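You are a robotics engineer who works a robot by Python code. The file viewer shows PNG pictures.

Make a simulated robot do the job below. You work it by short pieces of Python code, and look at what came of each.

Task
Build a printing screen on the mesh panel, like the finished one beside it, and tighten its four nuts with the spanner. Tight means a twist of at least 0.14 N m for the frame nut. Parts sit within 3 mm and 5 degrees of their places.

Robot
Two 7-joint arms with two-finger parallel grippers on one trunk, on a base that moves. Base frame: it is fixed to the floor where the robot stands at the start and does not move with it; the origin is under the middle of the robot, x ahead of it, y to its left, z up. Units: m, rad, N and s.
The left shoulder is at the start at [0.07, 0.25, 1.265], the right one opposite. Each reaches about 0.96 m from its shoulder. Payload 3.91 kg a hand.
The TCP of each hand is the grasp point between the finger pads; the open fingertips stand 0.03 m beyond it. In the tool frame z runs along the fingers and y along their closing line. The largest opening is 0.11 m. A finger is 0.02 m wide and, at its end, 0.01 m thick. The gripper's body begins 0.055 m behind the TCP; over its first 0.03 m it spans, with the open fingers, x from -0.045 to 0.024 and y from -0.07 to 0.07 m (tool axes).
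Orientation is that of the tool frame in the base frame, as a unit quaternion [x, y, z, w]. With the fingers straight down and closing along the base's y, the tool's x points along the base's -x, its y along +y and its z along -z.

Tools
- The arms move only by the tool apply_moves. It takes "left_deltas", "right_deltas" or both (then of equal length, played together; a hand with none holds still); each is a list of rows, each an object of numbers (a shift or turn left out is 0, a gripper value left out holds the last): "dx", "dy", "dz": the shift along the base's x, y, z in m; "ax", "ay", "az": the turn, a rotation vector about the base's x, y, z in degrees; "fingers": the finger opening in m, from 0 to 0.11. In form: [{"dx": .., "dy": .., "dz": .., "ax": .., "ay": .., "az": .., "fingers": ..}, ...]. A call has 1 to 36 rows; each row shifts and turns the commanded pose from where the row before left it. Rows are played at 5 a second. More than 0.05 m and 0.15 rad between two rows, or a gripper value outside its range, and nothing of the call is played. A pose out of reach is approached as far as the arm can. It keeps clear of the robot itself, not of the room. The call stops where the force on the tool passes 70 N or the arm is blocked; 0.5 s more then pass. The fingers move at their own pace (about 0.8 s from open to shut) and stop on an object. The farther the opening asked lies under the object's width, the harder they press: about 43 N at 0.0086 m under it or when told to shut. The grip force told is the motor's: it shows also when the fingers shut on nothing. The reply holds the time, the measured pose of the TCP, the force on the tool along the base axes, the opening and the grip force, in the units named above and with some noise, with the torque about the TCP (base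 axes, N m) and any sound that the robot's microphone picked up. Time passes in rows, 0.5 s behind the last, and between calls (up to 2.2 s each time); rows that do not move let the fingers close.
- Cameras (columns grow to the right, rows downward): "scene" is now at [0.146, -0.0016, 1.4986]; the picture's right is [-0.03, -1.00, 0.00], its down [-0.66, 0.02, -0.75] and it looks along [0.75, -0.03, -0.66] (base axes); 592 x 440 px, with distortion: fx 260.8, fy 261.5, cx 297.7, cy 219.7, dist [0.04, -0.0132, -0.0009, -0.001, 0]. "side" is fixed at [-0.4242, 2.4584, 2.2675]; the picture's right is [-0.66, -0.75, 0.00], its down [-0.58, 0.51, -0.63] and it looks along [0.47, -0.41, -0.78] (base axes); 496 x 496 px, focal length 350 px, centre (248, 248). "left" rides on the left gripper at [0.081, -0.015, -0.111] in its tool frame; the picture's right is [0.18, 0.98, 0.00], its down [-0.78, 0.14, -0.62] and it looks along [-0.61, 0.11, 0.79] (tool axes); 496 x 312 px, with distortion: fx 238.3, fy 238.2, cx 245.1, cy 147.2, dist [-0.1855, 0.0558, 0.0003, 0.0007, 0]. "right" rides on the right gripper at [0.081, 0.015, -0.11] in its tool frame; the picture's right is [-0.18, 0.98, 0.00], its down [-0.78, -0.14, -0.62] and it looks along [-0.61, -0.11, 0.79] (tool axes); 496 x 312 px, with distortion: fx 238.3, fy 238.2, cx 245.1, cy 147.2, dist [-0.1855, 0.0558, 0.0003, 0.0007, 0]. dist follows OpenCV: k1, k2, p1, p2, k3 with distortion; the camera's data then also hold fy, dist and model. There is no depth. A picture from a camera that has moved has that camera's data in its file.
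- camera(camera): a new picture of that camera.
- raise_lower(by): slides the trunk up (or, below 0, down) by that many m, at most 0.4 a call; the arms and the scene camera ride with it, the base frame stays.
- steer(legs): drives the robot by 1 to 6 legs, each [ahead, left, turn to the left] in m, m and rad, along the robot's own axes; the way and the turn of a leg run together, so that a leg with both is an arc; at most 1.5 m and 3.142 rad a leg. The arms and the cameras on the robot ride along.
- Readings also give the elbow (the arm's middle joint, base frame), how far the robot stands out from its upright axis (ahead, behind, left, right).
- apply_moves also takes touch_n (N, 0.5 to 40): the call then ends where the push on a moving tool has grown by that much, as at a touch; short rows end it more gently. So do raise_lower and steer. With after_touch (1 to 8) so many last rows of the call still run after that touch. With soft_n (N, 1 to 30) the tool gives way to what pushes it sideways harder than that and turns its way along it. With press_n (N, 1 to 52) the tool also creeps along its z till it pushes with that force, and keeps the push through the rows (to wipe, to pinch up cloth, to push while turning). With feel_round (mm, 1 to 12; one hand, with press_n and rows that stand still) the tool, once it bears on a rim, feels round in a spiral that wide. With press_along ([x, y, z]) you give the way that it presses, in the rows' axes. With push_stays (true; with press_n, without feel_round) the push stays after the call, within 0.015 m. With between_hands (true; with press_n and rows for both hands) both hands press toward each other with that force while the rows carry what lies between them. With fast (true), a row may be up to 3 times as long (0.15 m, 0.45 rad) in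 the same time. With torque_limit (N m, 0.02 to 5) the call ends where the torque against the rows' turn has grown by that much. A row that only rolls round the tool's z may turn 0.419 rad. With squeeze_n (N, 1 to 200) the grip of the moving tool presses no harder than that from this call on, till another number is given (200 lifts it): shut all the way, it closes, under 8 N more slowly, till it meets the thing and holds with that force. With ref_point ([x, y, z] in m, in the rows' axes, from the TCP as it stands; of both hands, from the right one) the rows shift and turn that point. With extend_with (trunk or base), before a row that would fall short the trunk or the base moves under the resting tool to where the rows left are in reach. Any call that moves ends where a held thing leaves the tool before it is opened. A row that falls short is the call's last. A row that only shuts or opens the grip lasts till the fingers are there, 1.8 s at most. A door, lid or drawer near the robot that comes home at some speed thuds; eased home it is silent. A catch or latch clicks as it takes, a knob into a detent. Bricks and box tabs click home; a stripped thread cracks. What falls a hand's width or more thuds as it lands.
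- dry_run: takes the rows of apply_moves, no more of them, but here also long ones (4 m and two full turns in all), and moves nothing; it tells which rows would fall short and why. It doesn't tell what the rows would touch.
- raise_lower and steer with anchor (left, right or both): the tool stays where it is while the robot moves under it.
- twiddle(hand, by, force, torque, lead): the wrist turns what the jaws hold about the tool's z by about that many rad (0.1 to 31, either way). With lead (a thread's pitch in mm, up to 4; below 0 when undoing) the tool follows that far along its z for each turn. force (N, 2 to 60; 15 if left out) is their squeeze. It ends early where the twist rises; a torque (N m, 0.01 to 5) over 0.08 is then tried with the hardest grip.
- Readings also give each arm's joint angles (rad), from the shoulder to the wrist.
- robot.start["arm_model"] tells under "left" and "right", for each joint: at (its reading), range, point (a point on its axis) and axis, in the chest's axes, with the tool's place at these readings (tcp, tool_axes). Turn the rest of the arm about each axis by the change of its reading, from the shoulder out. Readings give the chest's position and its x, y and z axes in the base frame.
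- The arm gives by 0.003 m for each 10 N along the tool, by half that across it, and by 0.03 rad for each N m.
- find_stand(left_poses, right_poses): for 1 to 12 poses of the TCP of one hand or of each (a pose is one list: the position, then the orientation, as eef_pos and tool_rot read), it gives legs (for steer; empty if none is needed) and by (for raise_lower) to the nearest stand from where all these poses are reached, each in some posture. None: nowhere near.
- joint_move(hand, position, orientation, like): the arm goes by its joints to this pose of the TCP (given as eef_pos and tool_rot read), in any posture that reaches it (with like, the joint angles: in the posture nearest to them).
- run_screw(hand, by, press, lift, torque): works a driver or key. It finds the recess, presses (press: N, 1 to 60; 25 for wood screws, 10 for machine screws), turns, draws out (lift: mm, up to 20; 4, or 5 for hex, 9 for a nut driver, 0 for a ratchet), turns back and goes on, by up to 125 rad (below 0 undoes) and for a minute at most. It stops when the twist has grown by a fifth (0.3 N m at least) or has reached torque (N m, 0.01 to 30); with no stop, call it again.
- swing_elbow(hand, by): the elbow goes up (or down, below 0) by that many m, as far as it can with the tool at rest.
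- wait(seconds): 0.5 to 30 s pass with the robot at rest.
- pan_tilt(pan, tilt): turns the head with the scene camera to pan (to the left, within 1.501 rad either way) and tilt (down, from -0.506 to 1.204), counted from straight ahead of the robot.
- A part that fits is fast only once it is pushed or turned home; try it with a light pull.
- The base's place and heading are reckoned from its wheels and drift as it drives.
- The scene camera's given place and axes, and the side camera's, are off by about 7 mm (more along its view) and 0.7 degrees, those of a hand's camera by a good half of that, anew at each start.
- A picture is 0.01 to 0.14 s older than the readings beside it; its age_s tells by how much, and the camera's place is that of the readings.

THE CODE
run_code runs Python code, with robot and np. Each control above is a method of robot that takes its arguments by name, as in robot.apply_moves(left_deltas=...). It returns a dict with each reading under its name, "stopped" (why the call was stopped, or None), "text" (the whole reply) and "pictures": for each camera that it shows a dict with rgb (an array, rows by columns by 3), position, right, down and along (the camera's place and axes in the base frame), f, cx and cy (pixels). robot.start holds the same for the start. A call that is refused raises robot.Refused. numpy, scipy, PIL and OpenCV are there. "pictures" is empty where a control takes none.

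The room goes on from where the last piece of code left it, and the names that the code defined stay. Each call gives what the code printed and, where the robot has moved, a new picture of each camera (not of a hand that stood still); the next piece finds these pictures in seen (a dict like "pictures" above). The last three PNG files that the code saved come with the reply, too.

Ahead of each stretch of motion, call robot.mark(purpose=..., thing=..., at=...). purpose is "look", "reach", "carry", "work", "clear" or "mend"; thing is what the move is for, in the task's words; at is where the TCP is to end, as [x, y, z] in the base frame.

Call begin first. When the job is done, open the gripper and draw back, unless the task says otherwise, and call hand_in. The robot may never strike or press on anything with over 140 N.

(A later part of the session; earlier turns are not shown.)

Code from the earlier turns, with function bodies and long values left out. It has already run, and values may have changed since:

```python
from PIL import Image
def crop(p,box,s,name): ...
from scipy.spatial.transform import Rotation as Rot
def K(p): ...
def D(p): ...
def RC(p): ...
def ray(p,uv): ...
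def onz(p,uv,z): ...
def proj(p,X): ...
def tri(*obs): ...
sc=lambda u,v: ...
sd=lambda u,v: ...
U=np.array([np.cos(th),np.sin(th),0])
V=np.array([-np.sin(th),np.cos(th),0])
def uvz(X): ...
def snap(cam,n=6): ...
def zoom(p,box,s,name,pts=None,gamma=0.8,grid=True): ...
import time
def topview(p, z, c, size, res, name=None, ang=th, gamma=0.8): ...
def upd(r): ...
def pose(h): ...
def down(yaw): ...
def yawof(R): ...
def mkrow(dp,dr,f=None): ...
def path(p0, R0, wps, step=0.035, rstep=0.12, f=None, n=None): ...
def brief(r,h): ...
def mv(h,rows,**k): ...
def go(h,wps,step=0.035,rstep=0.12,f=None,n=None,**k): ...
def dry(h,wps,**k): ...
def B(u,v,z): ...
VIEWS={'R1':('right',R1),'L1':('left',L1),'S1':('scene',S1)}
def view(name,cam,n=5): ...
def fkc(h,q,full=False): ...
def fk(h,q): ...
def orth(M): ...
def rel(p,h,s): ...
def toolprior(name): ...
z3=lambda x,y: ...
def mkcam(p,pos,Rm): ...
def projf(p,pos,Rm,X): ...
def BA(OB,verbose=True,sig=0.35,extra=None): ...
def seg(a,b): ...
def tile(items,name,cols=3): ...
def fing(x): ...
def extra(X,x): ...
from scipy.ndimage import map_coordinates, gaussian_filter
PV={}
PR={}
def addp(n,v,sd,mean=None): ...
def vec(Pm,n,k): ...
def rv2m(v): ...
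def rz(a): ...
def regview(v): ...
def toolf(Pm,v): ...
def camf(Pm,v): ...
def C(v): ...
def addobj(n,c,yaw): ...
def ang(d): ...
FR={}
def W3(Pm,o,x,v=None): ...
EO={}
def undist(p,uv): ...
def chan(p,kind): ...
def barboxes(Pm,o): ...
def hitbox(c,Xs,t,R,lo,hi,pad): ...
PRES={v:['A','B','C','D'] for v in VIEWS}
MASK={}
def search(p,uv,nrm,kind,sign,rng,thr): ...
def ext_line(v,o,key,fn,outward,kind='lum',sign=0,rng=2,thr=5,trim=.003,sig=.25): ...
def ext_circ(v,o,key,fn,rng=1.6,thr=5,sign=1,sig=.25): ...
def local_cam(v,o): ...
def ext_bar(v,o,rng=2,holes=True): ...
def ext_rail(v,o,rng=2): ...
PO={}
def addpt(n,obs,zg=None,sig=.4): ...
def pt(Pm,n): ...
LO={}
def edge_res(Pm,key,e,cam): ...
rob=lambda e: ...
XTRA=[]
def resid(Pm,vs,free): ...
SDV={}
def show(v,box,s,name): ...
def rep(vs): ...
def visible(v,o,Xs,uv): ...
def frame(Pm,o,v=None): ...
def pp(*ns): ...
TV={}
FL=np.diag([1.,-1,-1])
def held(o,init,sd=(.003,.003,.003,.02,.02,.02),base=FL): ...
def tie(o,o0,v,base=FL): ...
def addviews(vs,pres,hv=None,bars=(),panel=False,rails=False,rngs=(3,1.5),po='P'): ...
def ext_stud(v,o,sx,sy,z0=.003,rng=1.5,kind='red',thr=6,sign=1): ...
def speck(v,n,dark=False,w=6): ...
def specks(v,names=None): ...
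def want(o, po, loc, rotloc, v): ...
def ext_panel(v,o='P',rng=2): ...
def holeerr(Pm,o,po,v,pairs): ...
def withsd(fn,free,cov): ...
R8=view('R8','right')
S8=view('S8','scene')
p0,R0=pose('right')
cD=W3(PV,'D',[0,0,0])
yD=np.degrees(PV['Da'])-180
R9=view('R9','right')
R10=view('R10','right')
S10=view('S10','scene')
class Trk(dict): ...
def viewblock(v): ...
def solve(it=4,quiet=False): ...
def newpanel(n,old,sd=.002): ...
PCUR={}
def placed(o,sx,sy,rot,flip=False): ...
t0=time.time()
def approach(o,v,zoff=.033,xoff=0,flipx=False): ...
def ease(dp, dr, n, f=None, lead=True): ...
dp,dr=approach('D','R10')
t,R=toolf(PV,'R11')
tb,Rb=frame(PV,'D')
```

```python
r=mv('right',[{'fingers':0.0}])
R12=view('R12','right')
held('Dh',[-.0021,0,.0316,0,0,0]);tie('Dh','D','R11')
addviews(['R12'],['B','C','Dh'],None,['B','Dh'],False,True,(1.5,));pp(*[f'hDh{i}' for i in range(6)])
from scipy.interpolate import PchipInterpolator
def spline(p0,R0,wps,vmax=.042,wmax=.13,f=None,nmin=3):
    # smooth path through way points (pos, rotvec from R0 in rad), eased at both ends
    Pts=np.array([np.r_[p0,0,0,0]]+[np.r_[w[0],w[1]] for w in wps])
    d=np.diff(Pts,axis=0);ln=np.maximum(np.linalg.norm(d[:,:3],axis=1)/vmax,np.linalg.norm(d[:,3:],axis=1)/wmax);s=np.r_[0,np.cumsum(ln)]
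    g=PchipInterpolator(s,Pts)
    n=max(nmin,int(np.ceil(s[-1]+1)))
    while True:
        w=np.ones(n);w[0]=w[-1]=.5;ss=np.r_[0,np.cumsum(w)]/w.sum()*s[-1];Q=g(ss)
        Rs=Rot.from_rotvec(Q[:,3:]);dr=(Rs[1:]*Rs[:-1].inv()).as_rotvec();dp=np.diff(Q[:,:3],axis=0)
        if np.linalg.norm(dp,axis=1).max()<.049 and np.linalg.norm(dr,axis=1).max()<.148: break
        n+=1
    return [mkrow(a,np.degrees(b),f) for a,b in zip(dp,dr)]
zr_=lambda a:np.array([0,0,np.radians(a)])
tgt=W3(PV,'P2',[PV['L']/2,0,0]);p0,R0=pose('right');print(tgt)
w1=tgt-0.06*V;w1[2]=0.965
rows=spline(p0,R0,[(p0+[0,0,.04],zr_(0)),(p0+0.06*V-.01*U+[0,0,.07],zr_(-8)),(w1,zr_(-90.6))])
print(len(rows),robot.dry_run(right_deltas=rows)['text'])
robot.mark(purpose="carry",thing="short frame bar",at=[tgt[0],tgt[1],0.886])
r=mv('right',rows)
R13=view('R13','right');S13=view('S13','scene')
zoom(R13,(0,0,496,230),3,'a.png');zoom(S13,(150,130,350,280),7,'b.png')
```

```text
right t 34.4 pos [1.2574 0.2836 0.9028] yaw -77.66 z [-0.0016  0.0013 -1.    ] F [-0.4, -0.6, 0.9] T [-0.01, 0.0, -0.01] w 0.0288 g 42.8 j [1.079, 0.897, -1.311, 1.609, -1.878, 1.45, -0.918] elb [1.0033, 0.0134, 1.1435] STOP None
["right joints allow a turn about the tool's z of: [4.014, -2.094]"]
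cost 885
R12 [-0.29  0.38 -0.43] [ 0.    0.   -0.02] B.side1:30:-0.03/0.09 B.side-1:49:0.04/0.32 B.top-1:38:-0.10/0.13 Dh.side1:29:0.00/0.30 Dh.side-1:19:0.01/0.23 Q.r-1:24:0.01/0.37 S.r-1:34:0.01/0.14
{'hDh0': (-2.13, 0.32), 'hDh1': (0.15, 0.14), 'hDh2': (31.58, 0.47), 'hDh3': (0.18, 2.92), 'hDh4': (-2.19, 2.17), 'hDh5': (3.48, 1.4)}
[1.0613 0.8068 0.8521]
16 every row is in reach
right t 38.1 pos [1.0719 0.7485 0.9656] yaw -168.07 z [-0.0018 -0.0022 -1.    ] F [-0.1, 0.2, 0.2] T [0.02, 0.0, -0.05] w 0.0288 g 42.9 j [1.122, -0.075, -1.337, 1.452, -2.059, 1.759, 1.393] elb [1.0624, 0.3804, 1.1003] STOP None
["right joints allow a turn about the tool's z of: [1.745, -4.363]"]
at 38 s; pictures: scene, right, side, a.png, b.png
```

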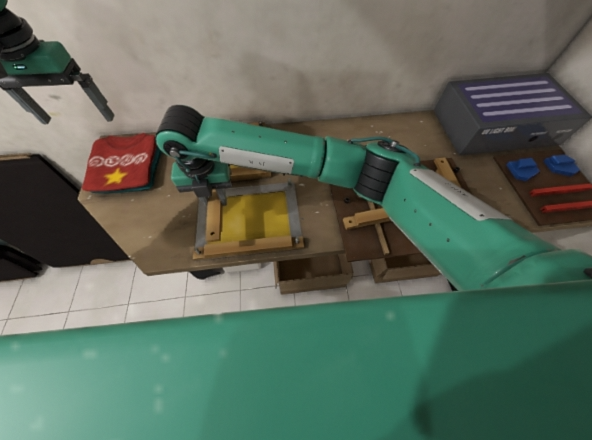

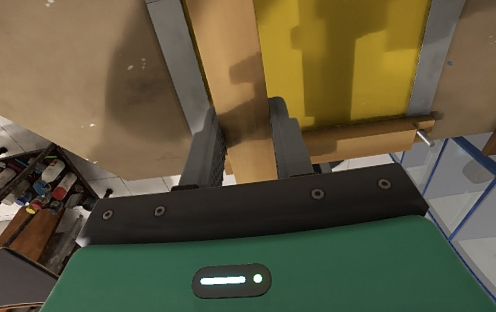

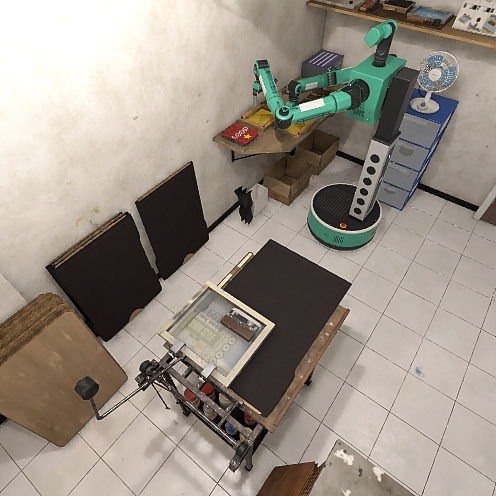

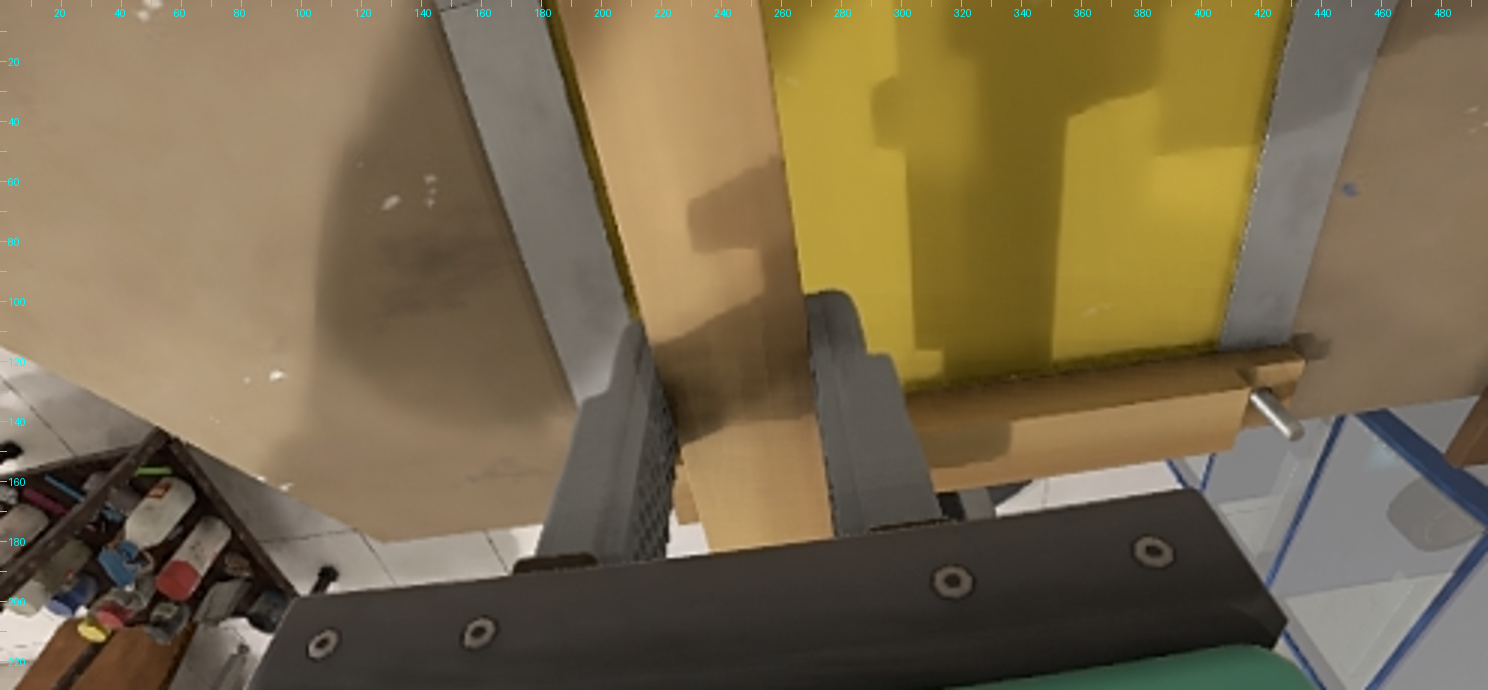

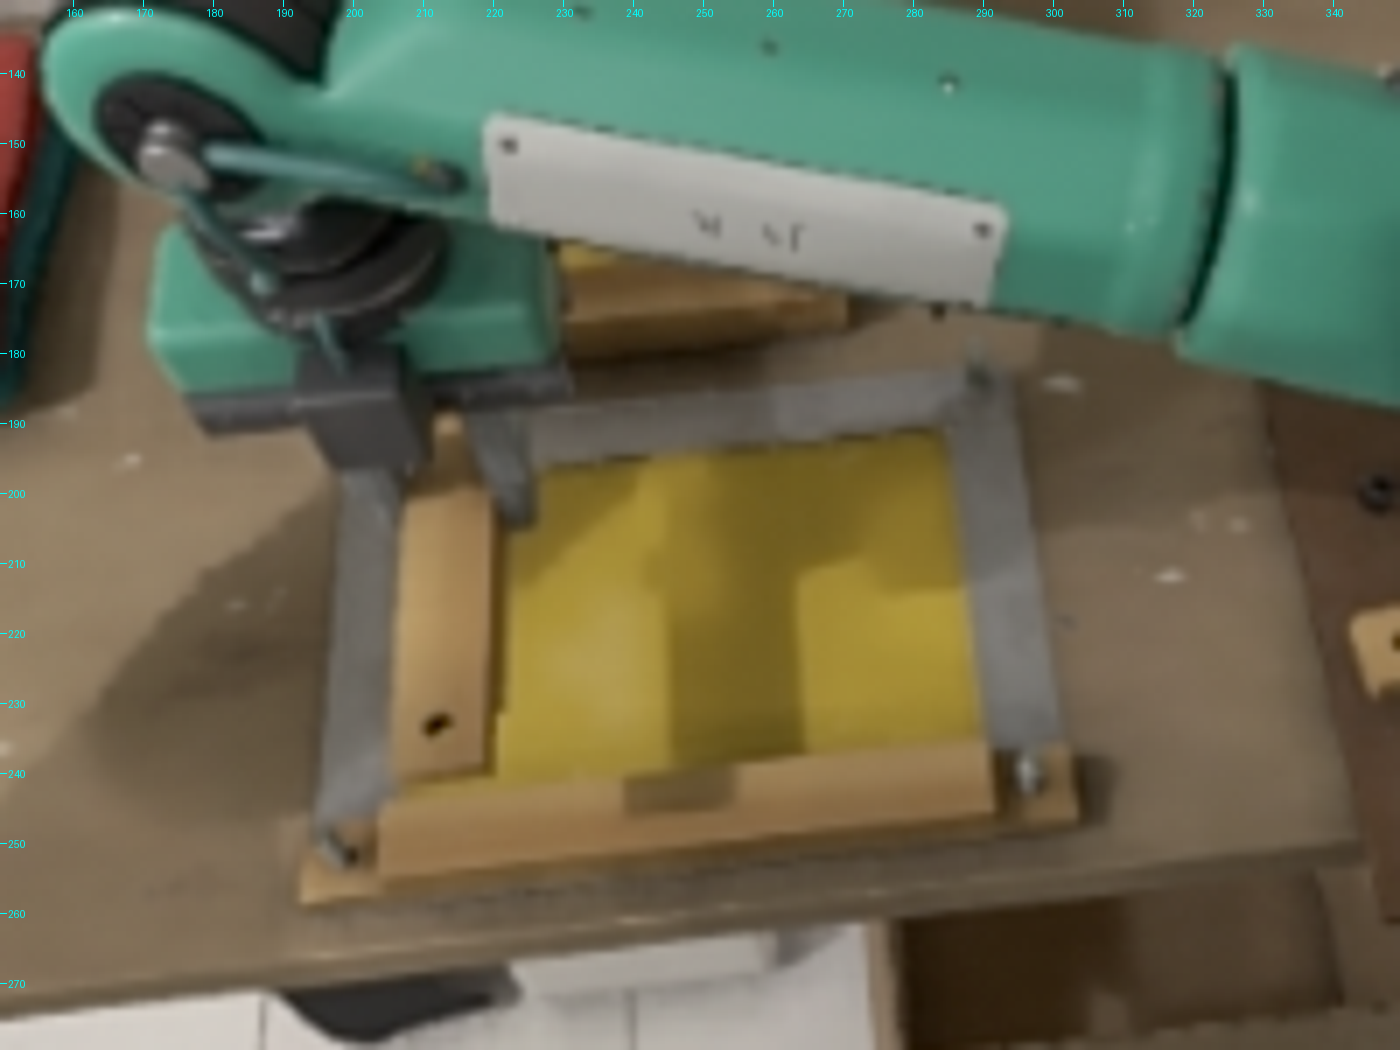

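```python
def search(p,uv,nrm,kind,sign,rng,thr):
    s=np.arange(-rng-1,rng+1.01,.1);tg=np.c_[-nrm[:,1],nrm[:,0]]
    ch=[p['rgb'][...,i].astype(float) for i in range(3)] if kind=='rgb' else [chan(p,kind)];gs=[]
    Q=np.stack([uv[:,None]+s[None,:,None]*nrm[:,None]+k*.8*tg[:,None] for k in (-1,0,1)])
    for im in ch:
        pr=map_coordinates(im,[Q[...,1],Q[...,0]],order=3,mode='nearest').mean(0);gs.append((pr[:,12:]-pr[:,:-12])/1.2)
    g=np.sqrt(sum(a*a for a in gs)/3) if kind=='rgb' else (gs[0]*sign if sign else np.abs(gs[0]));s2=s[6:-6]
    i=g.argmax(1);ok=(g.max(1)>thr)&(i>0)&(i<len(s2)-1)
    return uv+s2[i][:,None]*nrm,ok
def ext_bar(v,o,rng=2,holes=True):
    cl=local_cam(v,o);Ln='L' if o[0] in 'AB' else 'W';up=1 if cl[2]>PV['bh']/2 else 0
    kind=('lum',-1) if len(o)==1 else ('rgb',0)
    for s in (1,-1):
        facing=s*cl[1]>PV['bw']/2
        hz=(0 if facing else 1) if up else (1 if facing else 0)
        EO.pop((v,o,f'side{s}'),None)
        if not (facing and o[-1]=='p'): ext_line(v,o,f'side{s}',lambda Q,s=s,hz=hz:[[-Q[Ln]/2+.017,s*Q['bw']/2,hz*Q['bh']],[Q[Ln]/2-.017,s*Q['bw']/2,hz*Q['bh']]],[0,s,0],*kind,rng)
        if facing and s*cl[1]>PV['bw']/2+.25*abs(cl[2]): ext_line(v,o,f'top{s}',lambda Q,s=s:[[-Q[Ln]/2+.017,s*Q['bw']/2,up*Q['bh']],[Q[Ln]/2-.017,s*Q['bw']/2,up*Q['bh']]],[0,s,0],'lum',0,rng,sig=.5)
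        z0,z1=(0.5,1) if (s<0 and o[0] in 'CD') else (0,0.5)
        if not up: z0,z1=z1,z0
        fz=z0 if s*cl[0]>PV[Ln]/2+PV['bw']/2 else z1
        EO.pop((v,o,f'end{s}'),None)
        if not (o=='C' and s==1): ext_line(v,o,f'end{s}',lambda Q,s=s,fz=fz:[[s*(Q[Ln]+Q['bw'])/2,-.015,fz*Q['bh']],[s*(Q[Ln]+Q['bw'])/2,.015,fz*Q['bh']]],[s,0,0],*kind,rng,sig=.35)
        if holes and VIEWS[v][0]!='scene' and o[-1]!='p': ext_circ(v,o,f'hole{s}',lambda Q,s=s,z1=z1:(np.array([s*Q[Ln]/2,0,z1*Q['bh']]),Q['rh']),rng=min(rng,2))
for k in [k for k in EO if k[1:]==('C','end1')]: del EO[k]
def seed(v,uv,zg='zb'):
    n='sp%d'%(100+len(PO));addpt(n,{v:uv},zg,.3);speck(v,n);return n
MASK['S13']=[[(150,100),(592,100),(592,300),(440,250),(340,190),(316,182),(233,168),(233,190),(227,207),(216,207),(213,198),(192,199),(188,194),(168,192)]]
for v in ('R13','S13'): PCUR[v]='P2'
addviews(['R13','S13'],['Ap','Dh','B','C'],'R13',['Ap','Dh'],True,False,(2.5,),po='P2')
ns=[seed('R13',z3(*u)) for u in ((391,203),(277,375),(431,179),(431,203))]
for v in ('R13','S13','S10','R1','S3'): specks(v)
ext_stud('R13','P2',-1,1,z0=.014,kind='rgb',sign=0)
LO[('R13','P2','st_nr')]=(LO[('R1','P','st_nr')][0],z3(1294,432),.7)
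addviews(['R13','S13'],['Ap','Dh','B','C'],'R13',['Ap','Dh'],True,False,(1.5,),po='P2')
pp('Px','Py','Pa','P2x','P2y','P2a','Apx','Apy','Apa');pp(*[f'hDh{i}' for i in range(6)]);pp(*[f'mright{i}' for i in range(6)])
dp,dr=want('Dh','P2',[PV['L']/2,0,PV['hs']+.006],rz(-np.pi/2),'R13');print(dp,np.degrees(dr))
r=mv('right',ease(dp,dr,4))
R14=view('R14','right');S14=view('S14','scene')
zoom(R14,(0,0,496,230),3,'a.png');zoom(S14,(150,130,350,280),7,'b.png')
```

```text
cost 925
R13 [ 1.    0.14 -0.27] [ 0.   -0.03  0.01] Ap.side1:34:0.01/0.18 Ap.top-1:30:-0.08/0.15 Ap.end-1:9:-0.22/1.53 Dh.side1:28:-0.07/0.23 Dh.side-1:19:0.09/0.45 P2.os1:21:-0.04/0.25 P2.is-1:39:-0.29/0.13 P2.os-1:38:0.17/0.17
S13 [0.   0.18 0.05] [ 0.04 -0.01  0.02] Ap.top1:71:0.01/0.15 Ap.end1:10:-0.12/0.84 Ap.side-1:55:-0.00/0.30 Ap.end-1:9:-0.06/0.09 Dh.side1:27:0.10/0.42 Dh.side-1:22:-2.45/1.16 Dh.top-1:14:0.15/0.11 Dh.end-1:10:0.04/1.03 P2.os1:50:0.17/0.25 P2.il-1:51:-0.22/0.11 P2.is-1:47:-0.02/0.09 P2.ol-1:29:-0.01/0.13 P2.os-1:46:0.01/0.26
cost 940
R13 [ 0.84  0.17 -0.33] [-0.03 -0.04 -0.04] P2.st-111:4:0.26/0.19 P2.st-11-1:6:-0.96/0.12 Ap.side1:33:-0.08/0.27 Ap.top-1:30:-0.21/0.14 Ap.end-1:8:-0.07/0.91 Dh.side1:29:-0.01/0.29 Dh.side-1:19:0.07/0.45 P2.os1:23:-0.02/0.28 P2.is-1:39:-0.25/0.17 P2.os-1:38:0.24/0.20
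S13 [0.02 0.24 0.01] [ 0.02 -0.03  0.05] Ap.top1:71:0.02/0.13 Ap.end1:9:-0.17/0.49 Ap.side-1:61:0.05/0.40 Ap.end-1:10:-0.07/0.07 Dh.side1:26:0.14/0.37 Dh.side-1:16:-0.07/0.07 Dh.top-1:16:0.23/0.11 Dh.end-1:8:0.08/0.12 P2.os1:50:0.15/0.25 P2.il-1:52:-0.23/0.11 P2.is-1:47:0.01/0.10 P2.ol-1:29:0.08/0.13 P2.os-1:46:-0.01/0.27
{'Px': (1085.36, 0.31), 'Py': (685.05, 0.32), 'Pa': (101.614, 0.059), 'P2x': (1086.11, 0.37), 'P2y': (684.39, 0.34), 'P2a': (101.872, 0.087), 'Apx': (-0.58, 0.17), 'Apy': (0.17, 0.22), 'Apa': (-0.293, 0.106)}
{'hDh0': (-1.76, 0.29), 'hDh1': (0.16, 0.13), 'hDh2': (31.3, 0.44), 'hDh3': (0.57, 2.88), 'hDh4': (-2.68, 2.03), 'hDh5': (3.03, 1.2)}
{'mright0': (-0.94, 0.23), 'mright1': (-0.93, 0.14), 'mright2': (-0.2, 0.36), 'mright3': (3.0, 0.58), 'mright4': (0.8, 0.63), 'mright5': (-1.58, 0.84)}
[-0.0112  0.0584 -0.0402] [ 0.1834 -0.2242  0.131 ]
right t 40.0 pos [1.0624 0.8065 0.9239] yaw -168.52 z [ 0.0058  0.0026 -1.    ] F [0.0, 0.0, -0.7] T [0.01, -0.01, -0.03] w 0.0288 g 43.1 j [1.096, -0.218, -1.398, 1.241, -2.11, 1.66, 1.365] elb [1.0368, 0.4349, 1.0938] STOP None
["right joints allow a turn about the tool's z of: [1.745, -4.363]"]
at 40 s; pictures: scene, right, side, a.png, b.png
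```

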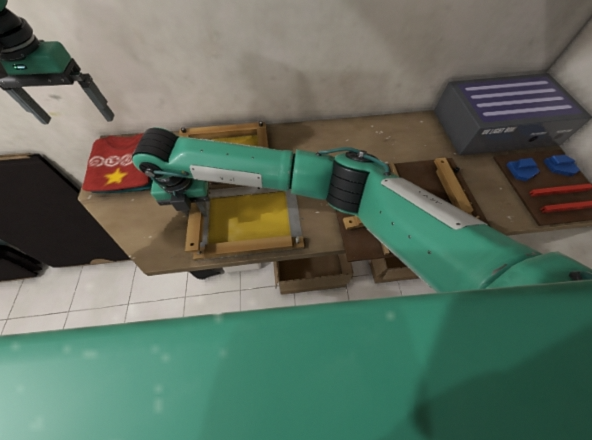

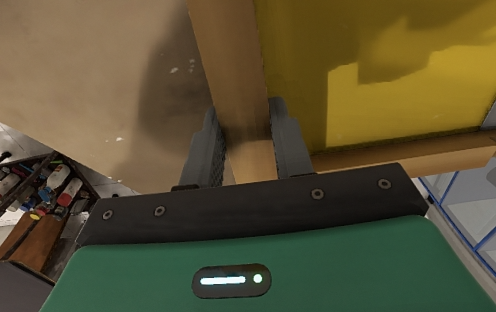

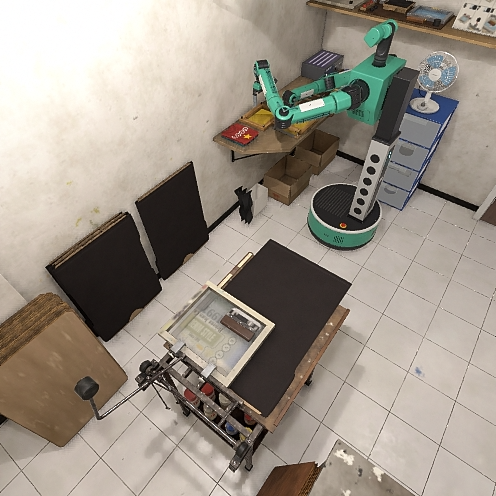

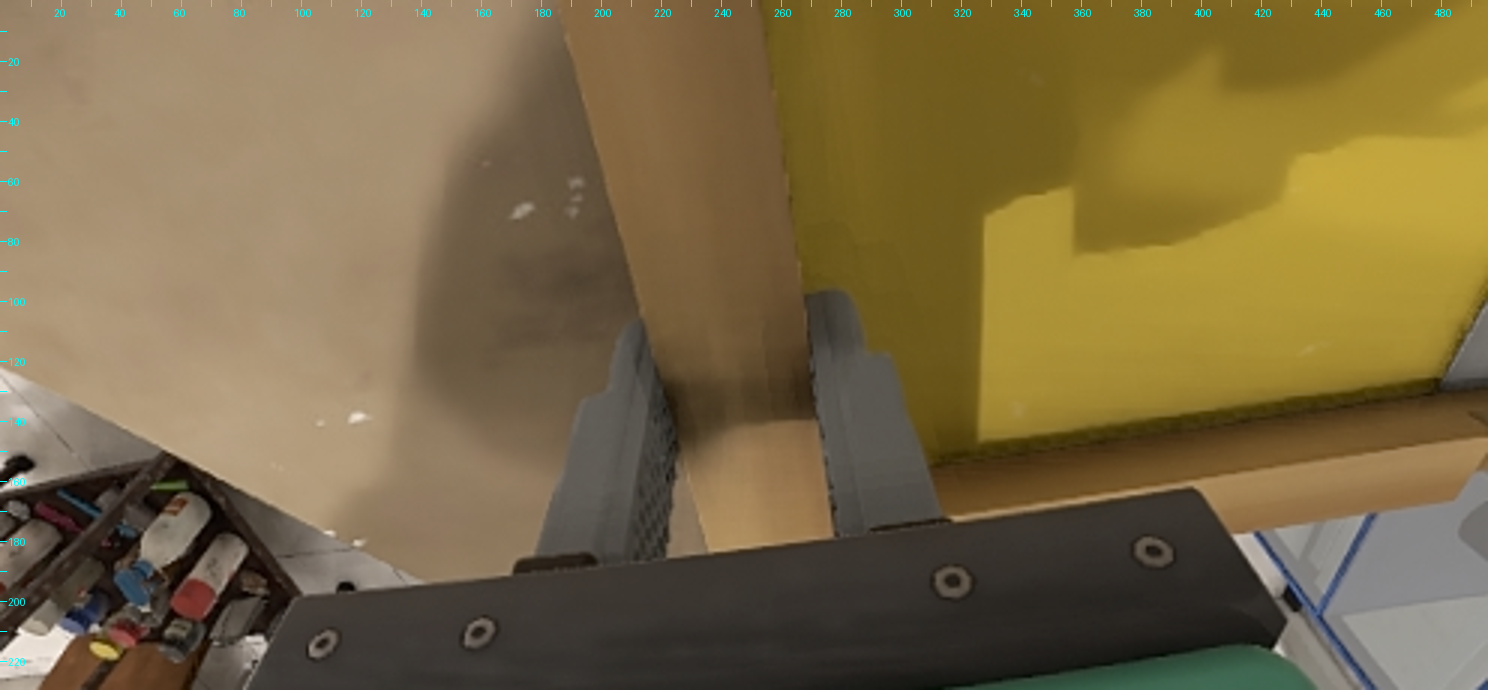

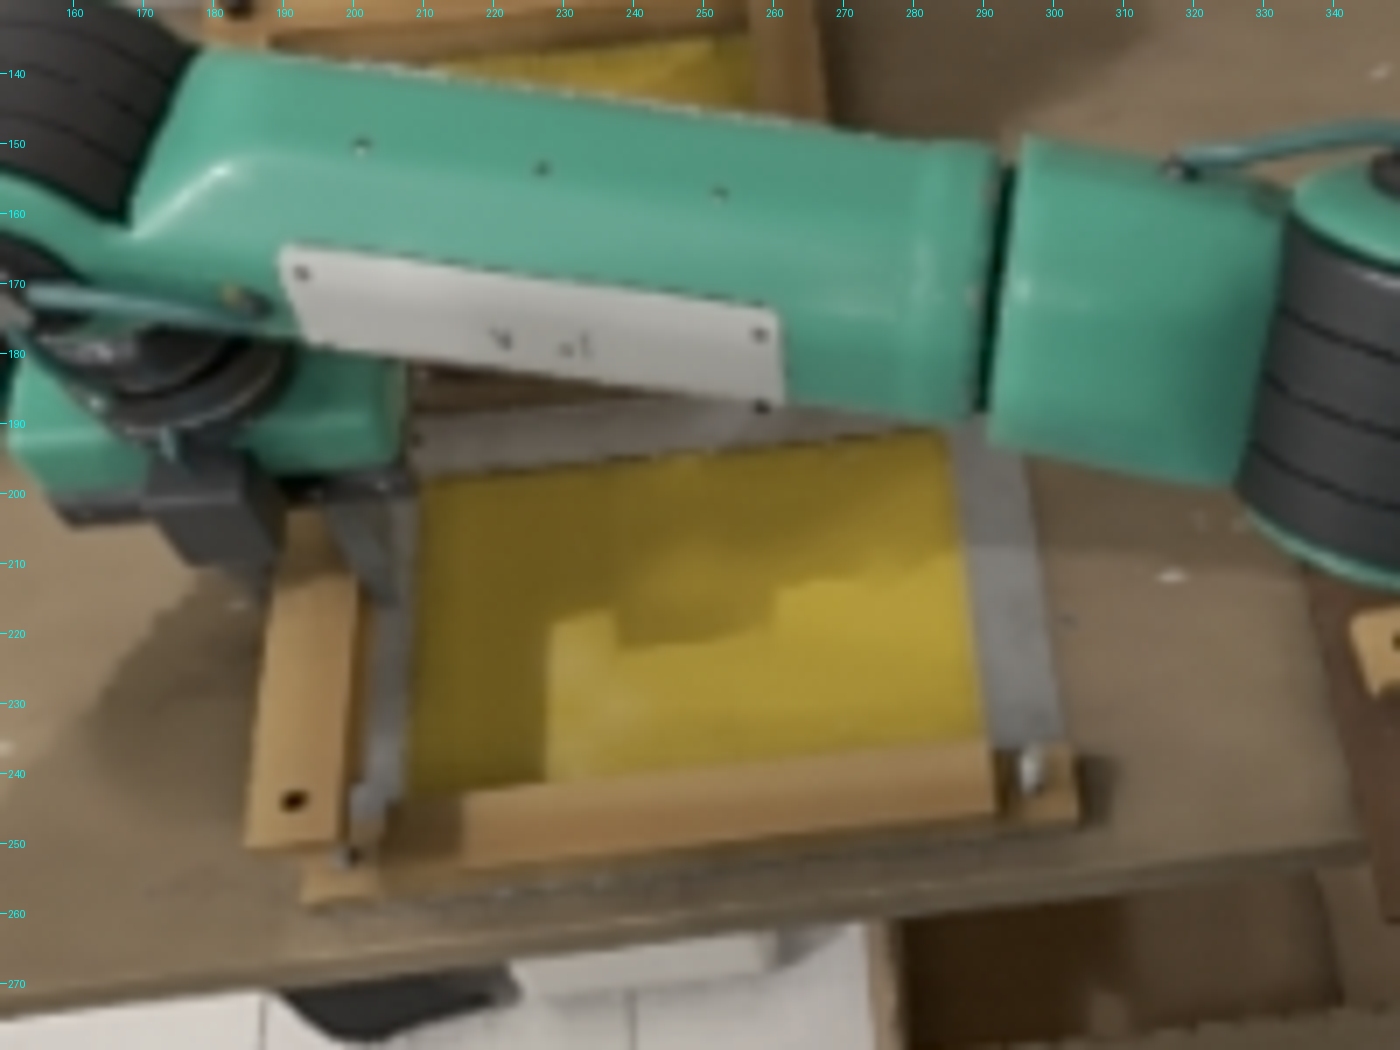

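```python
EO.pop(('R13','P2','st-11-1'),None);EO.pop(('R13','P2','st-111'),None)
MASK['S14']=[[(100,100),(592,100),(592,300),(440,250),(345,216),(325,202),(288,193),(258,190),(210,184),(210,202),(208,218),(183,218),(150,207)]]
for v in ('R14','S14'): PCUR[v]='P2'
addviews(['R14','S14'],['Ap','Dh','B','C'],'R14',['Ap','Dh'],True,False,(2.5,),po='P2')
specks('R14');specks('S14')
addviews(['R14','S14'],['Ap','Dh','B','C'],'R14',['Ap','Dh'],True,False,(1.5,),po='P2')
print([(n,list(PO[n]['obs'])) for n in PO if 'R14' in PO[n]['obs']])
free,cov=solve()
y,s=withsd(lambda Q:holeerr(Q,'Dh','P2','R14',[(1,1,-1),(-1,1,1)]),free,cov);print(y*1e3,s*1e3)
dp,dr=want('Dh','P2',[PV['L']/2,0,PV['hs']+.002],rz(-np.pi/2),'R14');print(dp*1e3,np.degrees(dr))
show('R14',(0,0,496,220),3,'a.png');show('S14',(170,180,330,280),8,'b.png')
```

```text
cost 1089
R14 [ 0.76 -0.16  0.41] [ 0.03  0.05 -0.07] Ap.side1:19:0.04/0.49 Ap.top-1:24:0.08/0.16 Dh.side1:26:-0.03/0.32 Dh.side-1:17:-0.45/0.56 P2.is-1:8:-0.05/0.11
S14 [-0.18  0.24  0.16] [ 0.06 -0.    0.08] Ap.top1:71:-0.05/0.60 Ap.end1:5:-0.01/0.11 Ap.side-1:64:-0.07/0.18 Ap.end-1:9:0.03/0.07 Dh.side1:18:0.16/0.09 Dh.side-1:21:-3.19/0.11 Dh.top-1:17:0.16/0.11 Dh.end-1:10:1.02/0.10 P2.is1:26:-0.05/0.19 P2.il-1:61:-0.31/0.16 P2.is-1:46:0.13/0.08 P2.os-1:42:-0.01/0.25
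cost 1046
R14 [-0.09 -0.46 -0.22] [-0.03  0.02  0.04] Ap.side1:18:-0.03/0.41 Ap.top-1:25:-0.05/0.13 Dh.side1:28:-0.13/0.29 Dh.side-1:18:-0.39/0.57 P2.is-1:8:0.01/0.17
S14 [-0.06  0.23  0.03] [ 0.04 -0.02  0.08] Ap.top1:70:0.06/0.55 Ap.end1:4:-0.11/0.11 Ap.side-1:63:-0.02/0.15 Ap.end-1:9:-0.08/0.06 Dh.side1:17:0.01/0.11 Dh.side-1:21:-1.06/0.50 Dh.top-1:16:0.06/0.12 Dh.end-1:9:1.71/0.55 P2.is1:35:-0.18/0.17 P2.il-1:62:-0.25/0.16 P2.is-1:46:0.02/0.09 P2.os-1:42:-0.08/0.24
[('sp109', ['R13', 'S13', 'S10', 'R1', 'S3', 'R14']), ('sp110', ['R13', 'S13', 'S10', 'S3', 'R14', 'S14']), ('sp111', ['R13', 'S10', 'R1', 'S3', 'R14']), ('sp112', ['R13', 'R1', 'R14'])]
cost 1046
[[-1.2089  0.1704  4.9415]
 [ 0.1677  0.1651  4.6174]] [[0.2837 0.4052 0.5821]
 [0.2364 0.4062 0.5713]]
[ 0.0992  0.6036 -2.7822] [-0.09    0.0814  0.4154]
at 40 s; pictures: a.png, b.png
```

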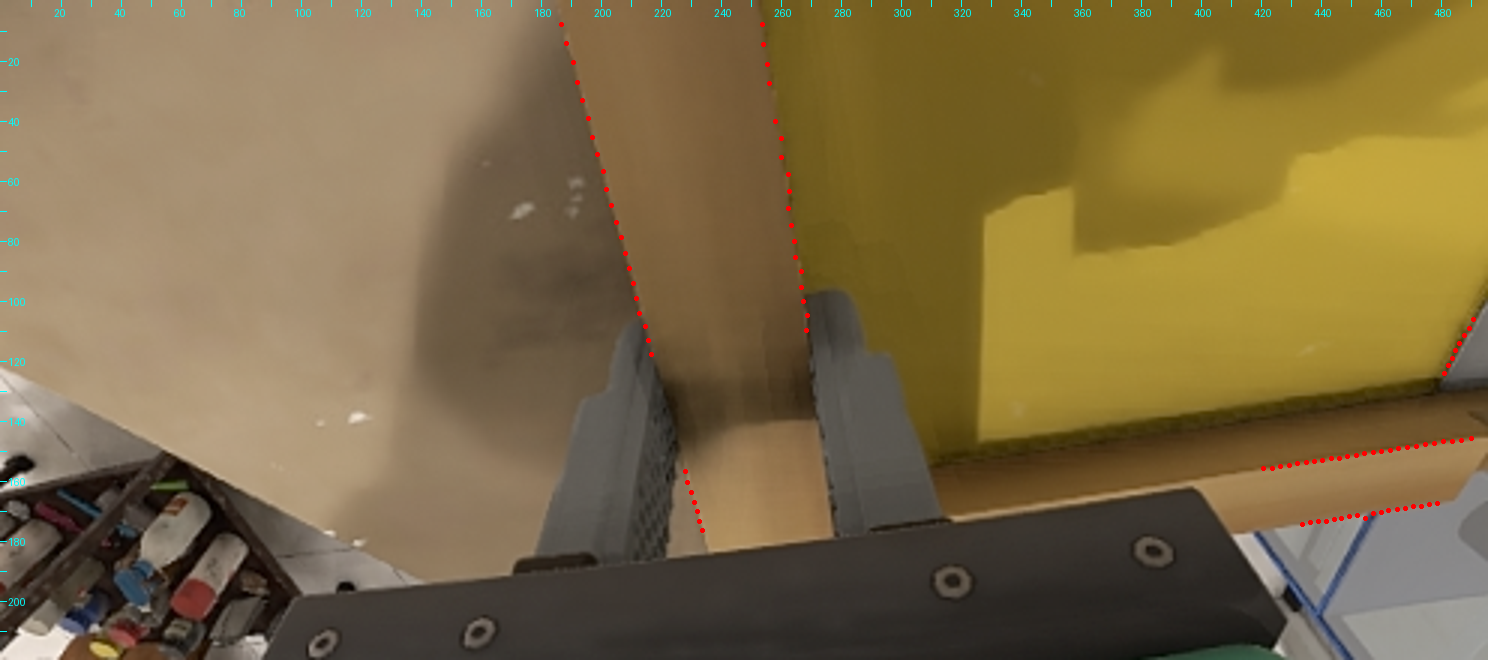

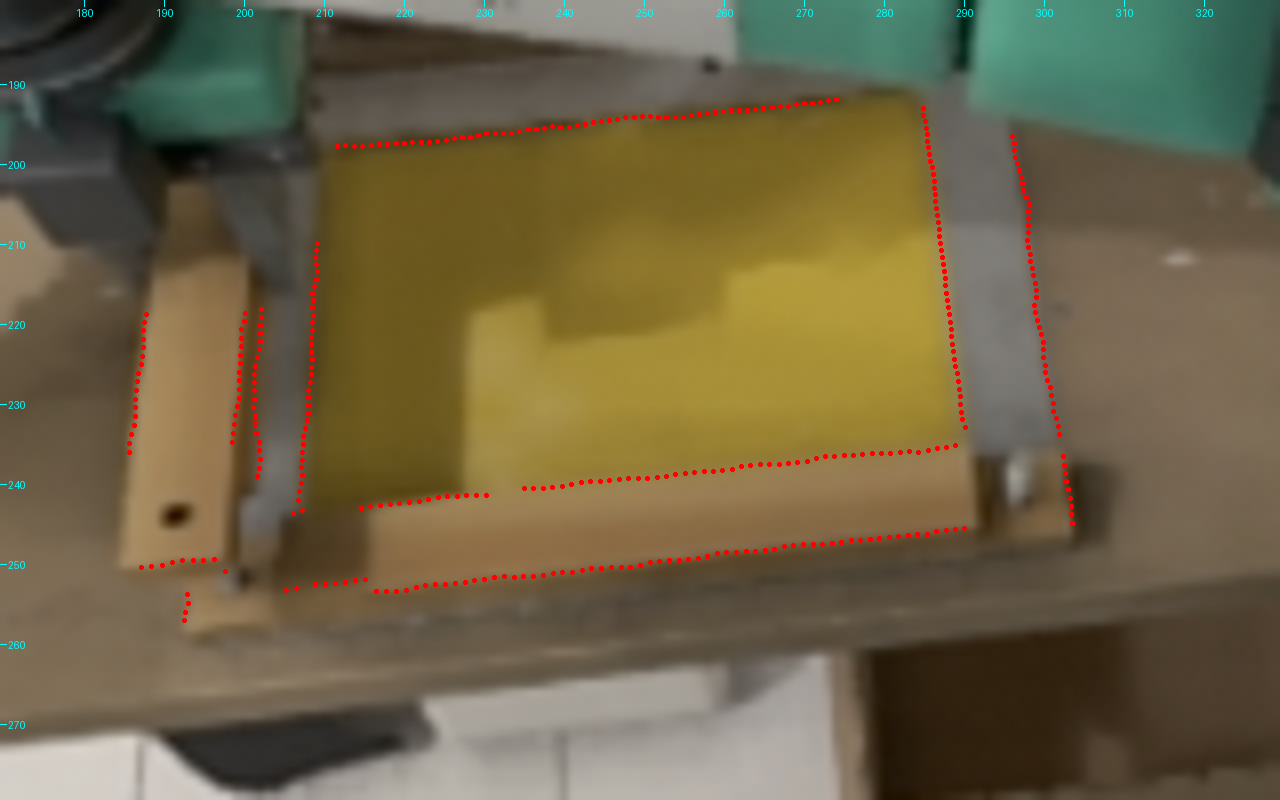

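```python
for v in ('S13','S14'):
    for k in ('side-1','end-1'): EO.pop((v,'Dh',k),None)
free,cov=solve()
y,s=withsd(lambda Q:holeerr(Q,'Dh','P2','R14',[(1,1,-1),(-1,1,1)]),free,cov);print(y*1e3,s*1e3)
dp,dr=want('Dh','P2',[PV['L']/2,0,PV['hs']+.002],rz(-np.pi/2),'R14');print(dp*1e3,np.degrees(dr))
rows=[mkrow(np.r_[dp[:2]/2,-.001],np.degrees(dr)/2) for i in range(2)]+[mkrow([0,0,-.0014],[0,0,0]) for i in range(15)]
r=mv('right',rows,touch_n=3)
print(fk('right',r['right_joint angles'])[0]-fk('right',R14['st']['right_joint angles'])[0])
R15=view('R15','right');S15=view('S15','scene')
zoom(S15,(170,180,330,280),8,'b.png')
```

```text
cost 964
[[-1.2045  0.665   4.7369]
 [ 0.1324  0.6593  4.1191]] [[0.2853 0.439  0.5835]
 [0.2434 0.4398 0.599 ]]
[ 0.6354  0.6941 -2.4336] [-0.0412  0.1818  0.4033]
right t 41.6 pos [1.0647 0.8079 0.9198] yaw -168.18 z [ 0.004   0.0004 -1.    ] F [-0.2, -0.1, 0.2] T [0.03, 0.03, 0.02] w 0.0288 g 43.3 j [1.094, -0.22, -1.401, 1.229, -2.108, 1.651, 1.349] elb [1.0367, 0.4369, 1.0916] STOP stopped in row 5 (right hand): the force on the tool changed by as much as was asked; the commanded pose now lies on the row's line, as far along as the tool got
["right joints allow a turn about the tool's z of: [1.745, -4.363]", "stopped in row 5 (right hand): the force on the tool changed by as much as was asked; the commanded pose now lies on the row's line, as far along as the tool got"]
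[ 0.0013  0.0009 -0.0036]
at 42 s; pictures: scene, right, side, b.png
```

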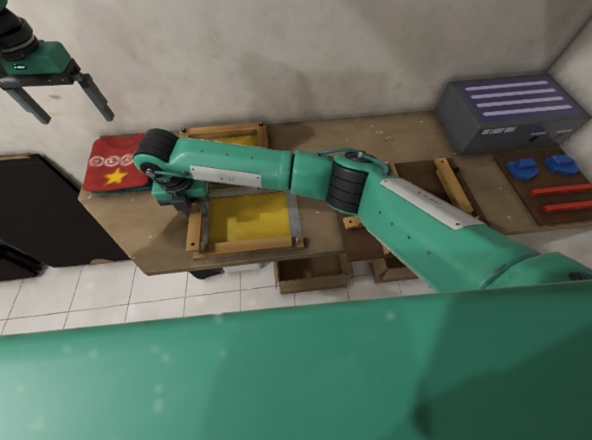

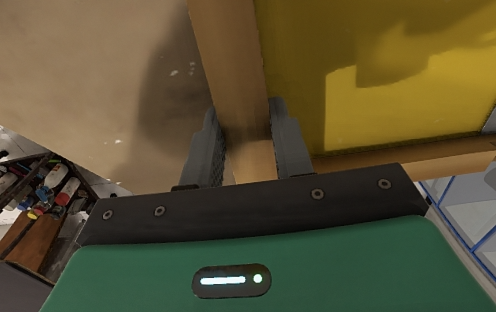

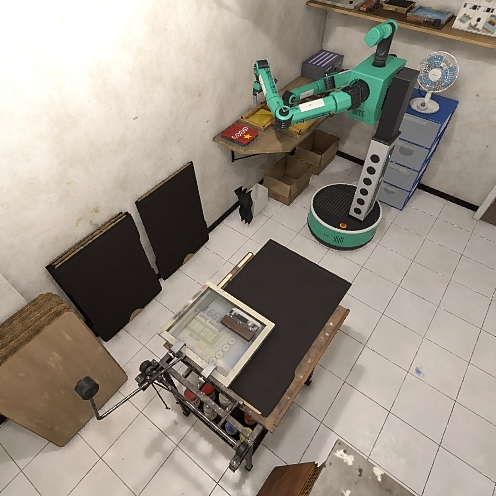

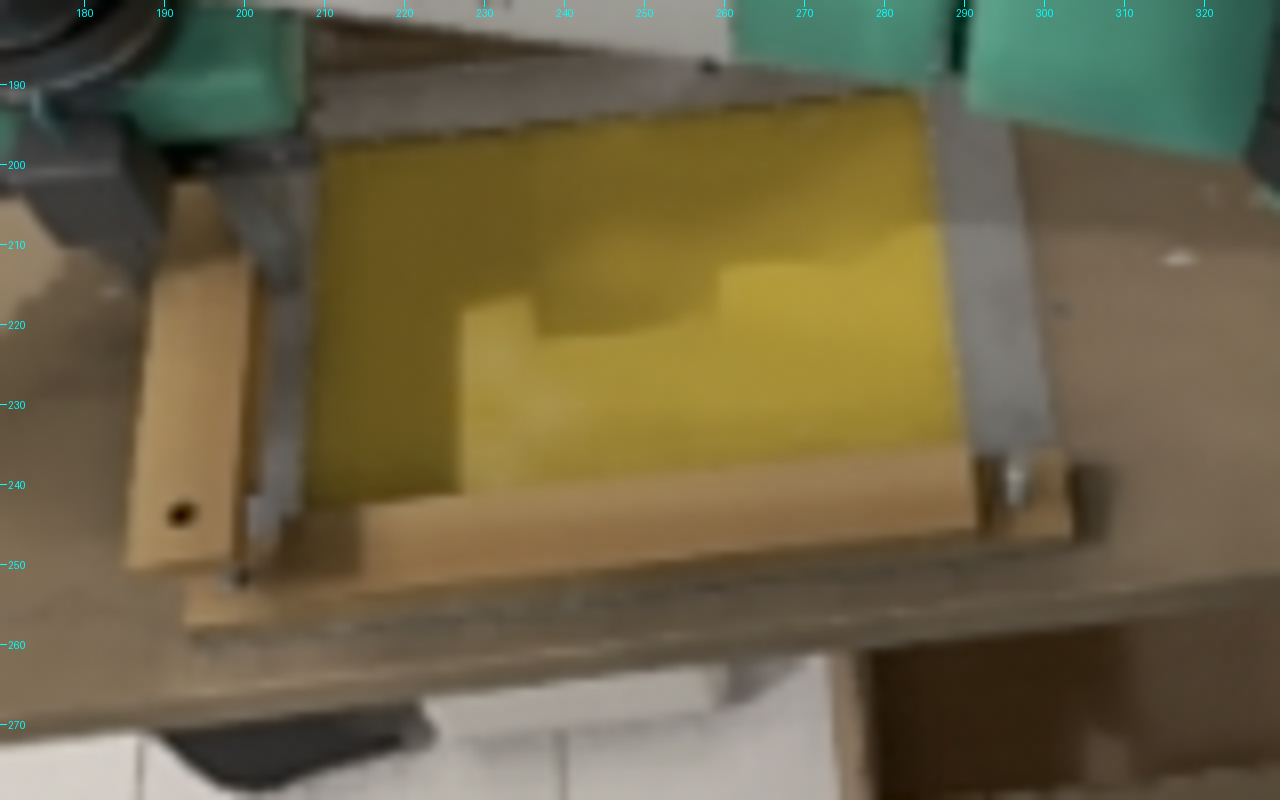

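```python
MASK['S15']=MASK['S14']
for v in ('R15','S15'): PCUR[v]='P2'
def addv2(hv,sv,pres,bars,po,drop=(),rngs=(2.5,1.5)):
    for v in (hv,sv):
        if v is None: continue
        PCUR[v]=po
        if f'v{v}_0' not in PV: regview(v)
        PRES[v]=list(pres)
    if sv: TV[sv]=hv
    for rng in rngs:
        for v in (hv,sv):
            if v is None: continue
            for o in bars: ext_bar(v,o,rng)
            ext_panel(v,po,rng);specks(v)
        for o,k in drop: EO.pop((sv,o,k),None)
        free,cov=solve()
    rep([v for v in (hv,sv) if v]);return free,cov
free,cov=addv2('R15','S15',['Ap','Dh','B','C'],['Ap','Dh'],'P2',[('Dh','side-1'),('Dh','end-1')])
for v in ('R14','R15'):
    y,s=withsd(lambda Q:holeerr(Q,'Dh','P2',v,[(1,1,-1),(-1,1,1)]),free,cov);print(v,y*1e3,s*1e3)
print((toolf(PV,'R15')[0]-toolf(PV,'R14')[0])*1e3)
pp('L','W','bh','hs','zp');pp(*[f'hDh{i}' for i in range(6)])
d=(R15['rgb'].astype(float)-R14['rgb'])*3+128;Image.fromarray(d.clip(0,255).astype(np.uint8)[:230]).resize((1488,690),Image.BICUBIC).save('a.png')
```

```text
cost 1018
cost 1019
R15 [-0.27 -0.51 -0.1 ] [0.01 0.   0.08] Ap.side1:18:0.06/0.42 Ap.top-1:24:-0.23/0.16 Dh.side1:27:0.10/0.45 Dh.side-1:19:-0.21/0.41 P2.is-1:8:-0.01/0.11
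S15 [-0.07  0.21  0.09] [ 0.04 -0.01  0.06] Ap.top1:63:0.11/0.13 Ap.end1:5:0.00/0.04 Ap.side-1:66:0.11/0.17 Ap.end-1:9:-0.00/0.12 Dh.side1:18:0.10/0.14 Dh.top-1:17:0.10/0.13 P2.is1:31:-0.10/0.13 P2.il-1:63:-0.10/0.13 P2.is-1:46:-0.00/0.07 P2.os-1:41:-0.00/0.23
R14 [[-1.195   0.64    4.6296]
 [ 0.1558  0.6343  4.0325]] [[0.278  0.423  0.5747]
 [0.2341 0.4238 0.591 ]]
R15 [[-0.1164 -1.1012  1.1672]
 [-0.3033 -1.1014  0.9895]] [[0.2786 0.4255 0.5752]
 [0.2312 0.4253 0.5896]]
[ 1.6935  0.7333 -3.2566]
{'L': (249.99, 0.23), 'W': (189.98, 0.2), 'bh': (23.69, 0.06), 'hs': (35.37, 0.44), 'zp': (852.25, 0.47)}
{'hDh0': (-1.85, 0.29), 'hDh1': (0.1, 0.12), 'hDh2': (31.59, 0.42), 'hDh3': (0.26, 2.91), 'hDh4': (-2.53, 2.08), 'hDh5': (3.56, 1.08)}
at 42 s; pictures: a.png
```

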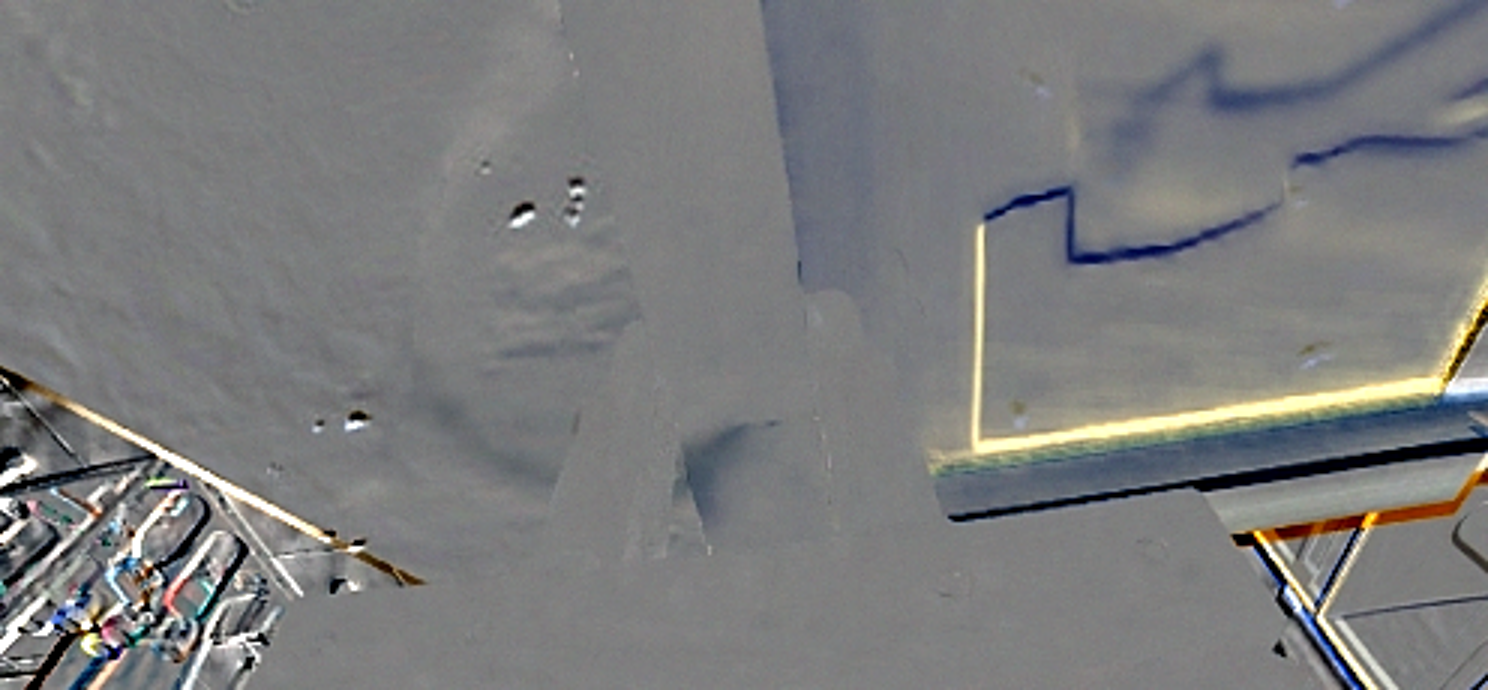

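```python
dp,dr=want('Dh','P2',[PV['L']/2,0,PV['hs']+.002],rz(-np.pi/2),'R15');print(dp*1e3,np.degrees(dr))
rows=[mkrow(np.r_[dp[:2],0],[0,0,0]),mkrow([0,0,0],[0,0,0])]+[mkrow([0,0,-.0012],[0,0,0]) for i in range(16)]
r=mv('right',rows,touch_n=3)
print(fk('right',r['right_joint angles'])[0]-fk('right',R15['st']['right_joint angles'])[0])
R16=view('R16','right');S16=view('S16','scene')
zoom(S16,(170,180,330,280),8,'b.png')
```

```text
[-1.0823 -0.0587  0.9202] [ 0.0695  0.0692 -0.0564]
right t 45.4 pos [1.0631 0.807  0.9024] yaw -168.18 z [ 0.004   0.0004 -1.    ] F [-0.1, -0.3, -0.7] T [0.02, 0.0, 0.0] w 0.0288 g 43.0 j [1.075, -0.22, -1.422, 1.211, -2.122, 1.623, 1.344] elb [1.0344, 0.4355, 1.0816] STOP None
["right joints allow a turn about the tool's z of: [1.745, -4.363]"]
[-0.0008 -0.0006 -0.0181]
at 45 s; pictures: scene, right, side, b.png
```

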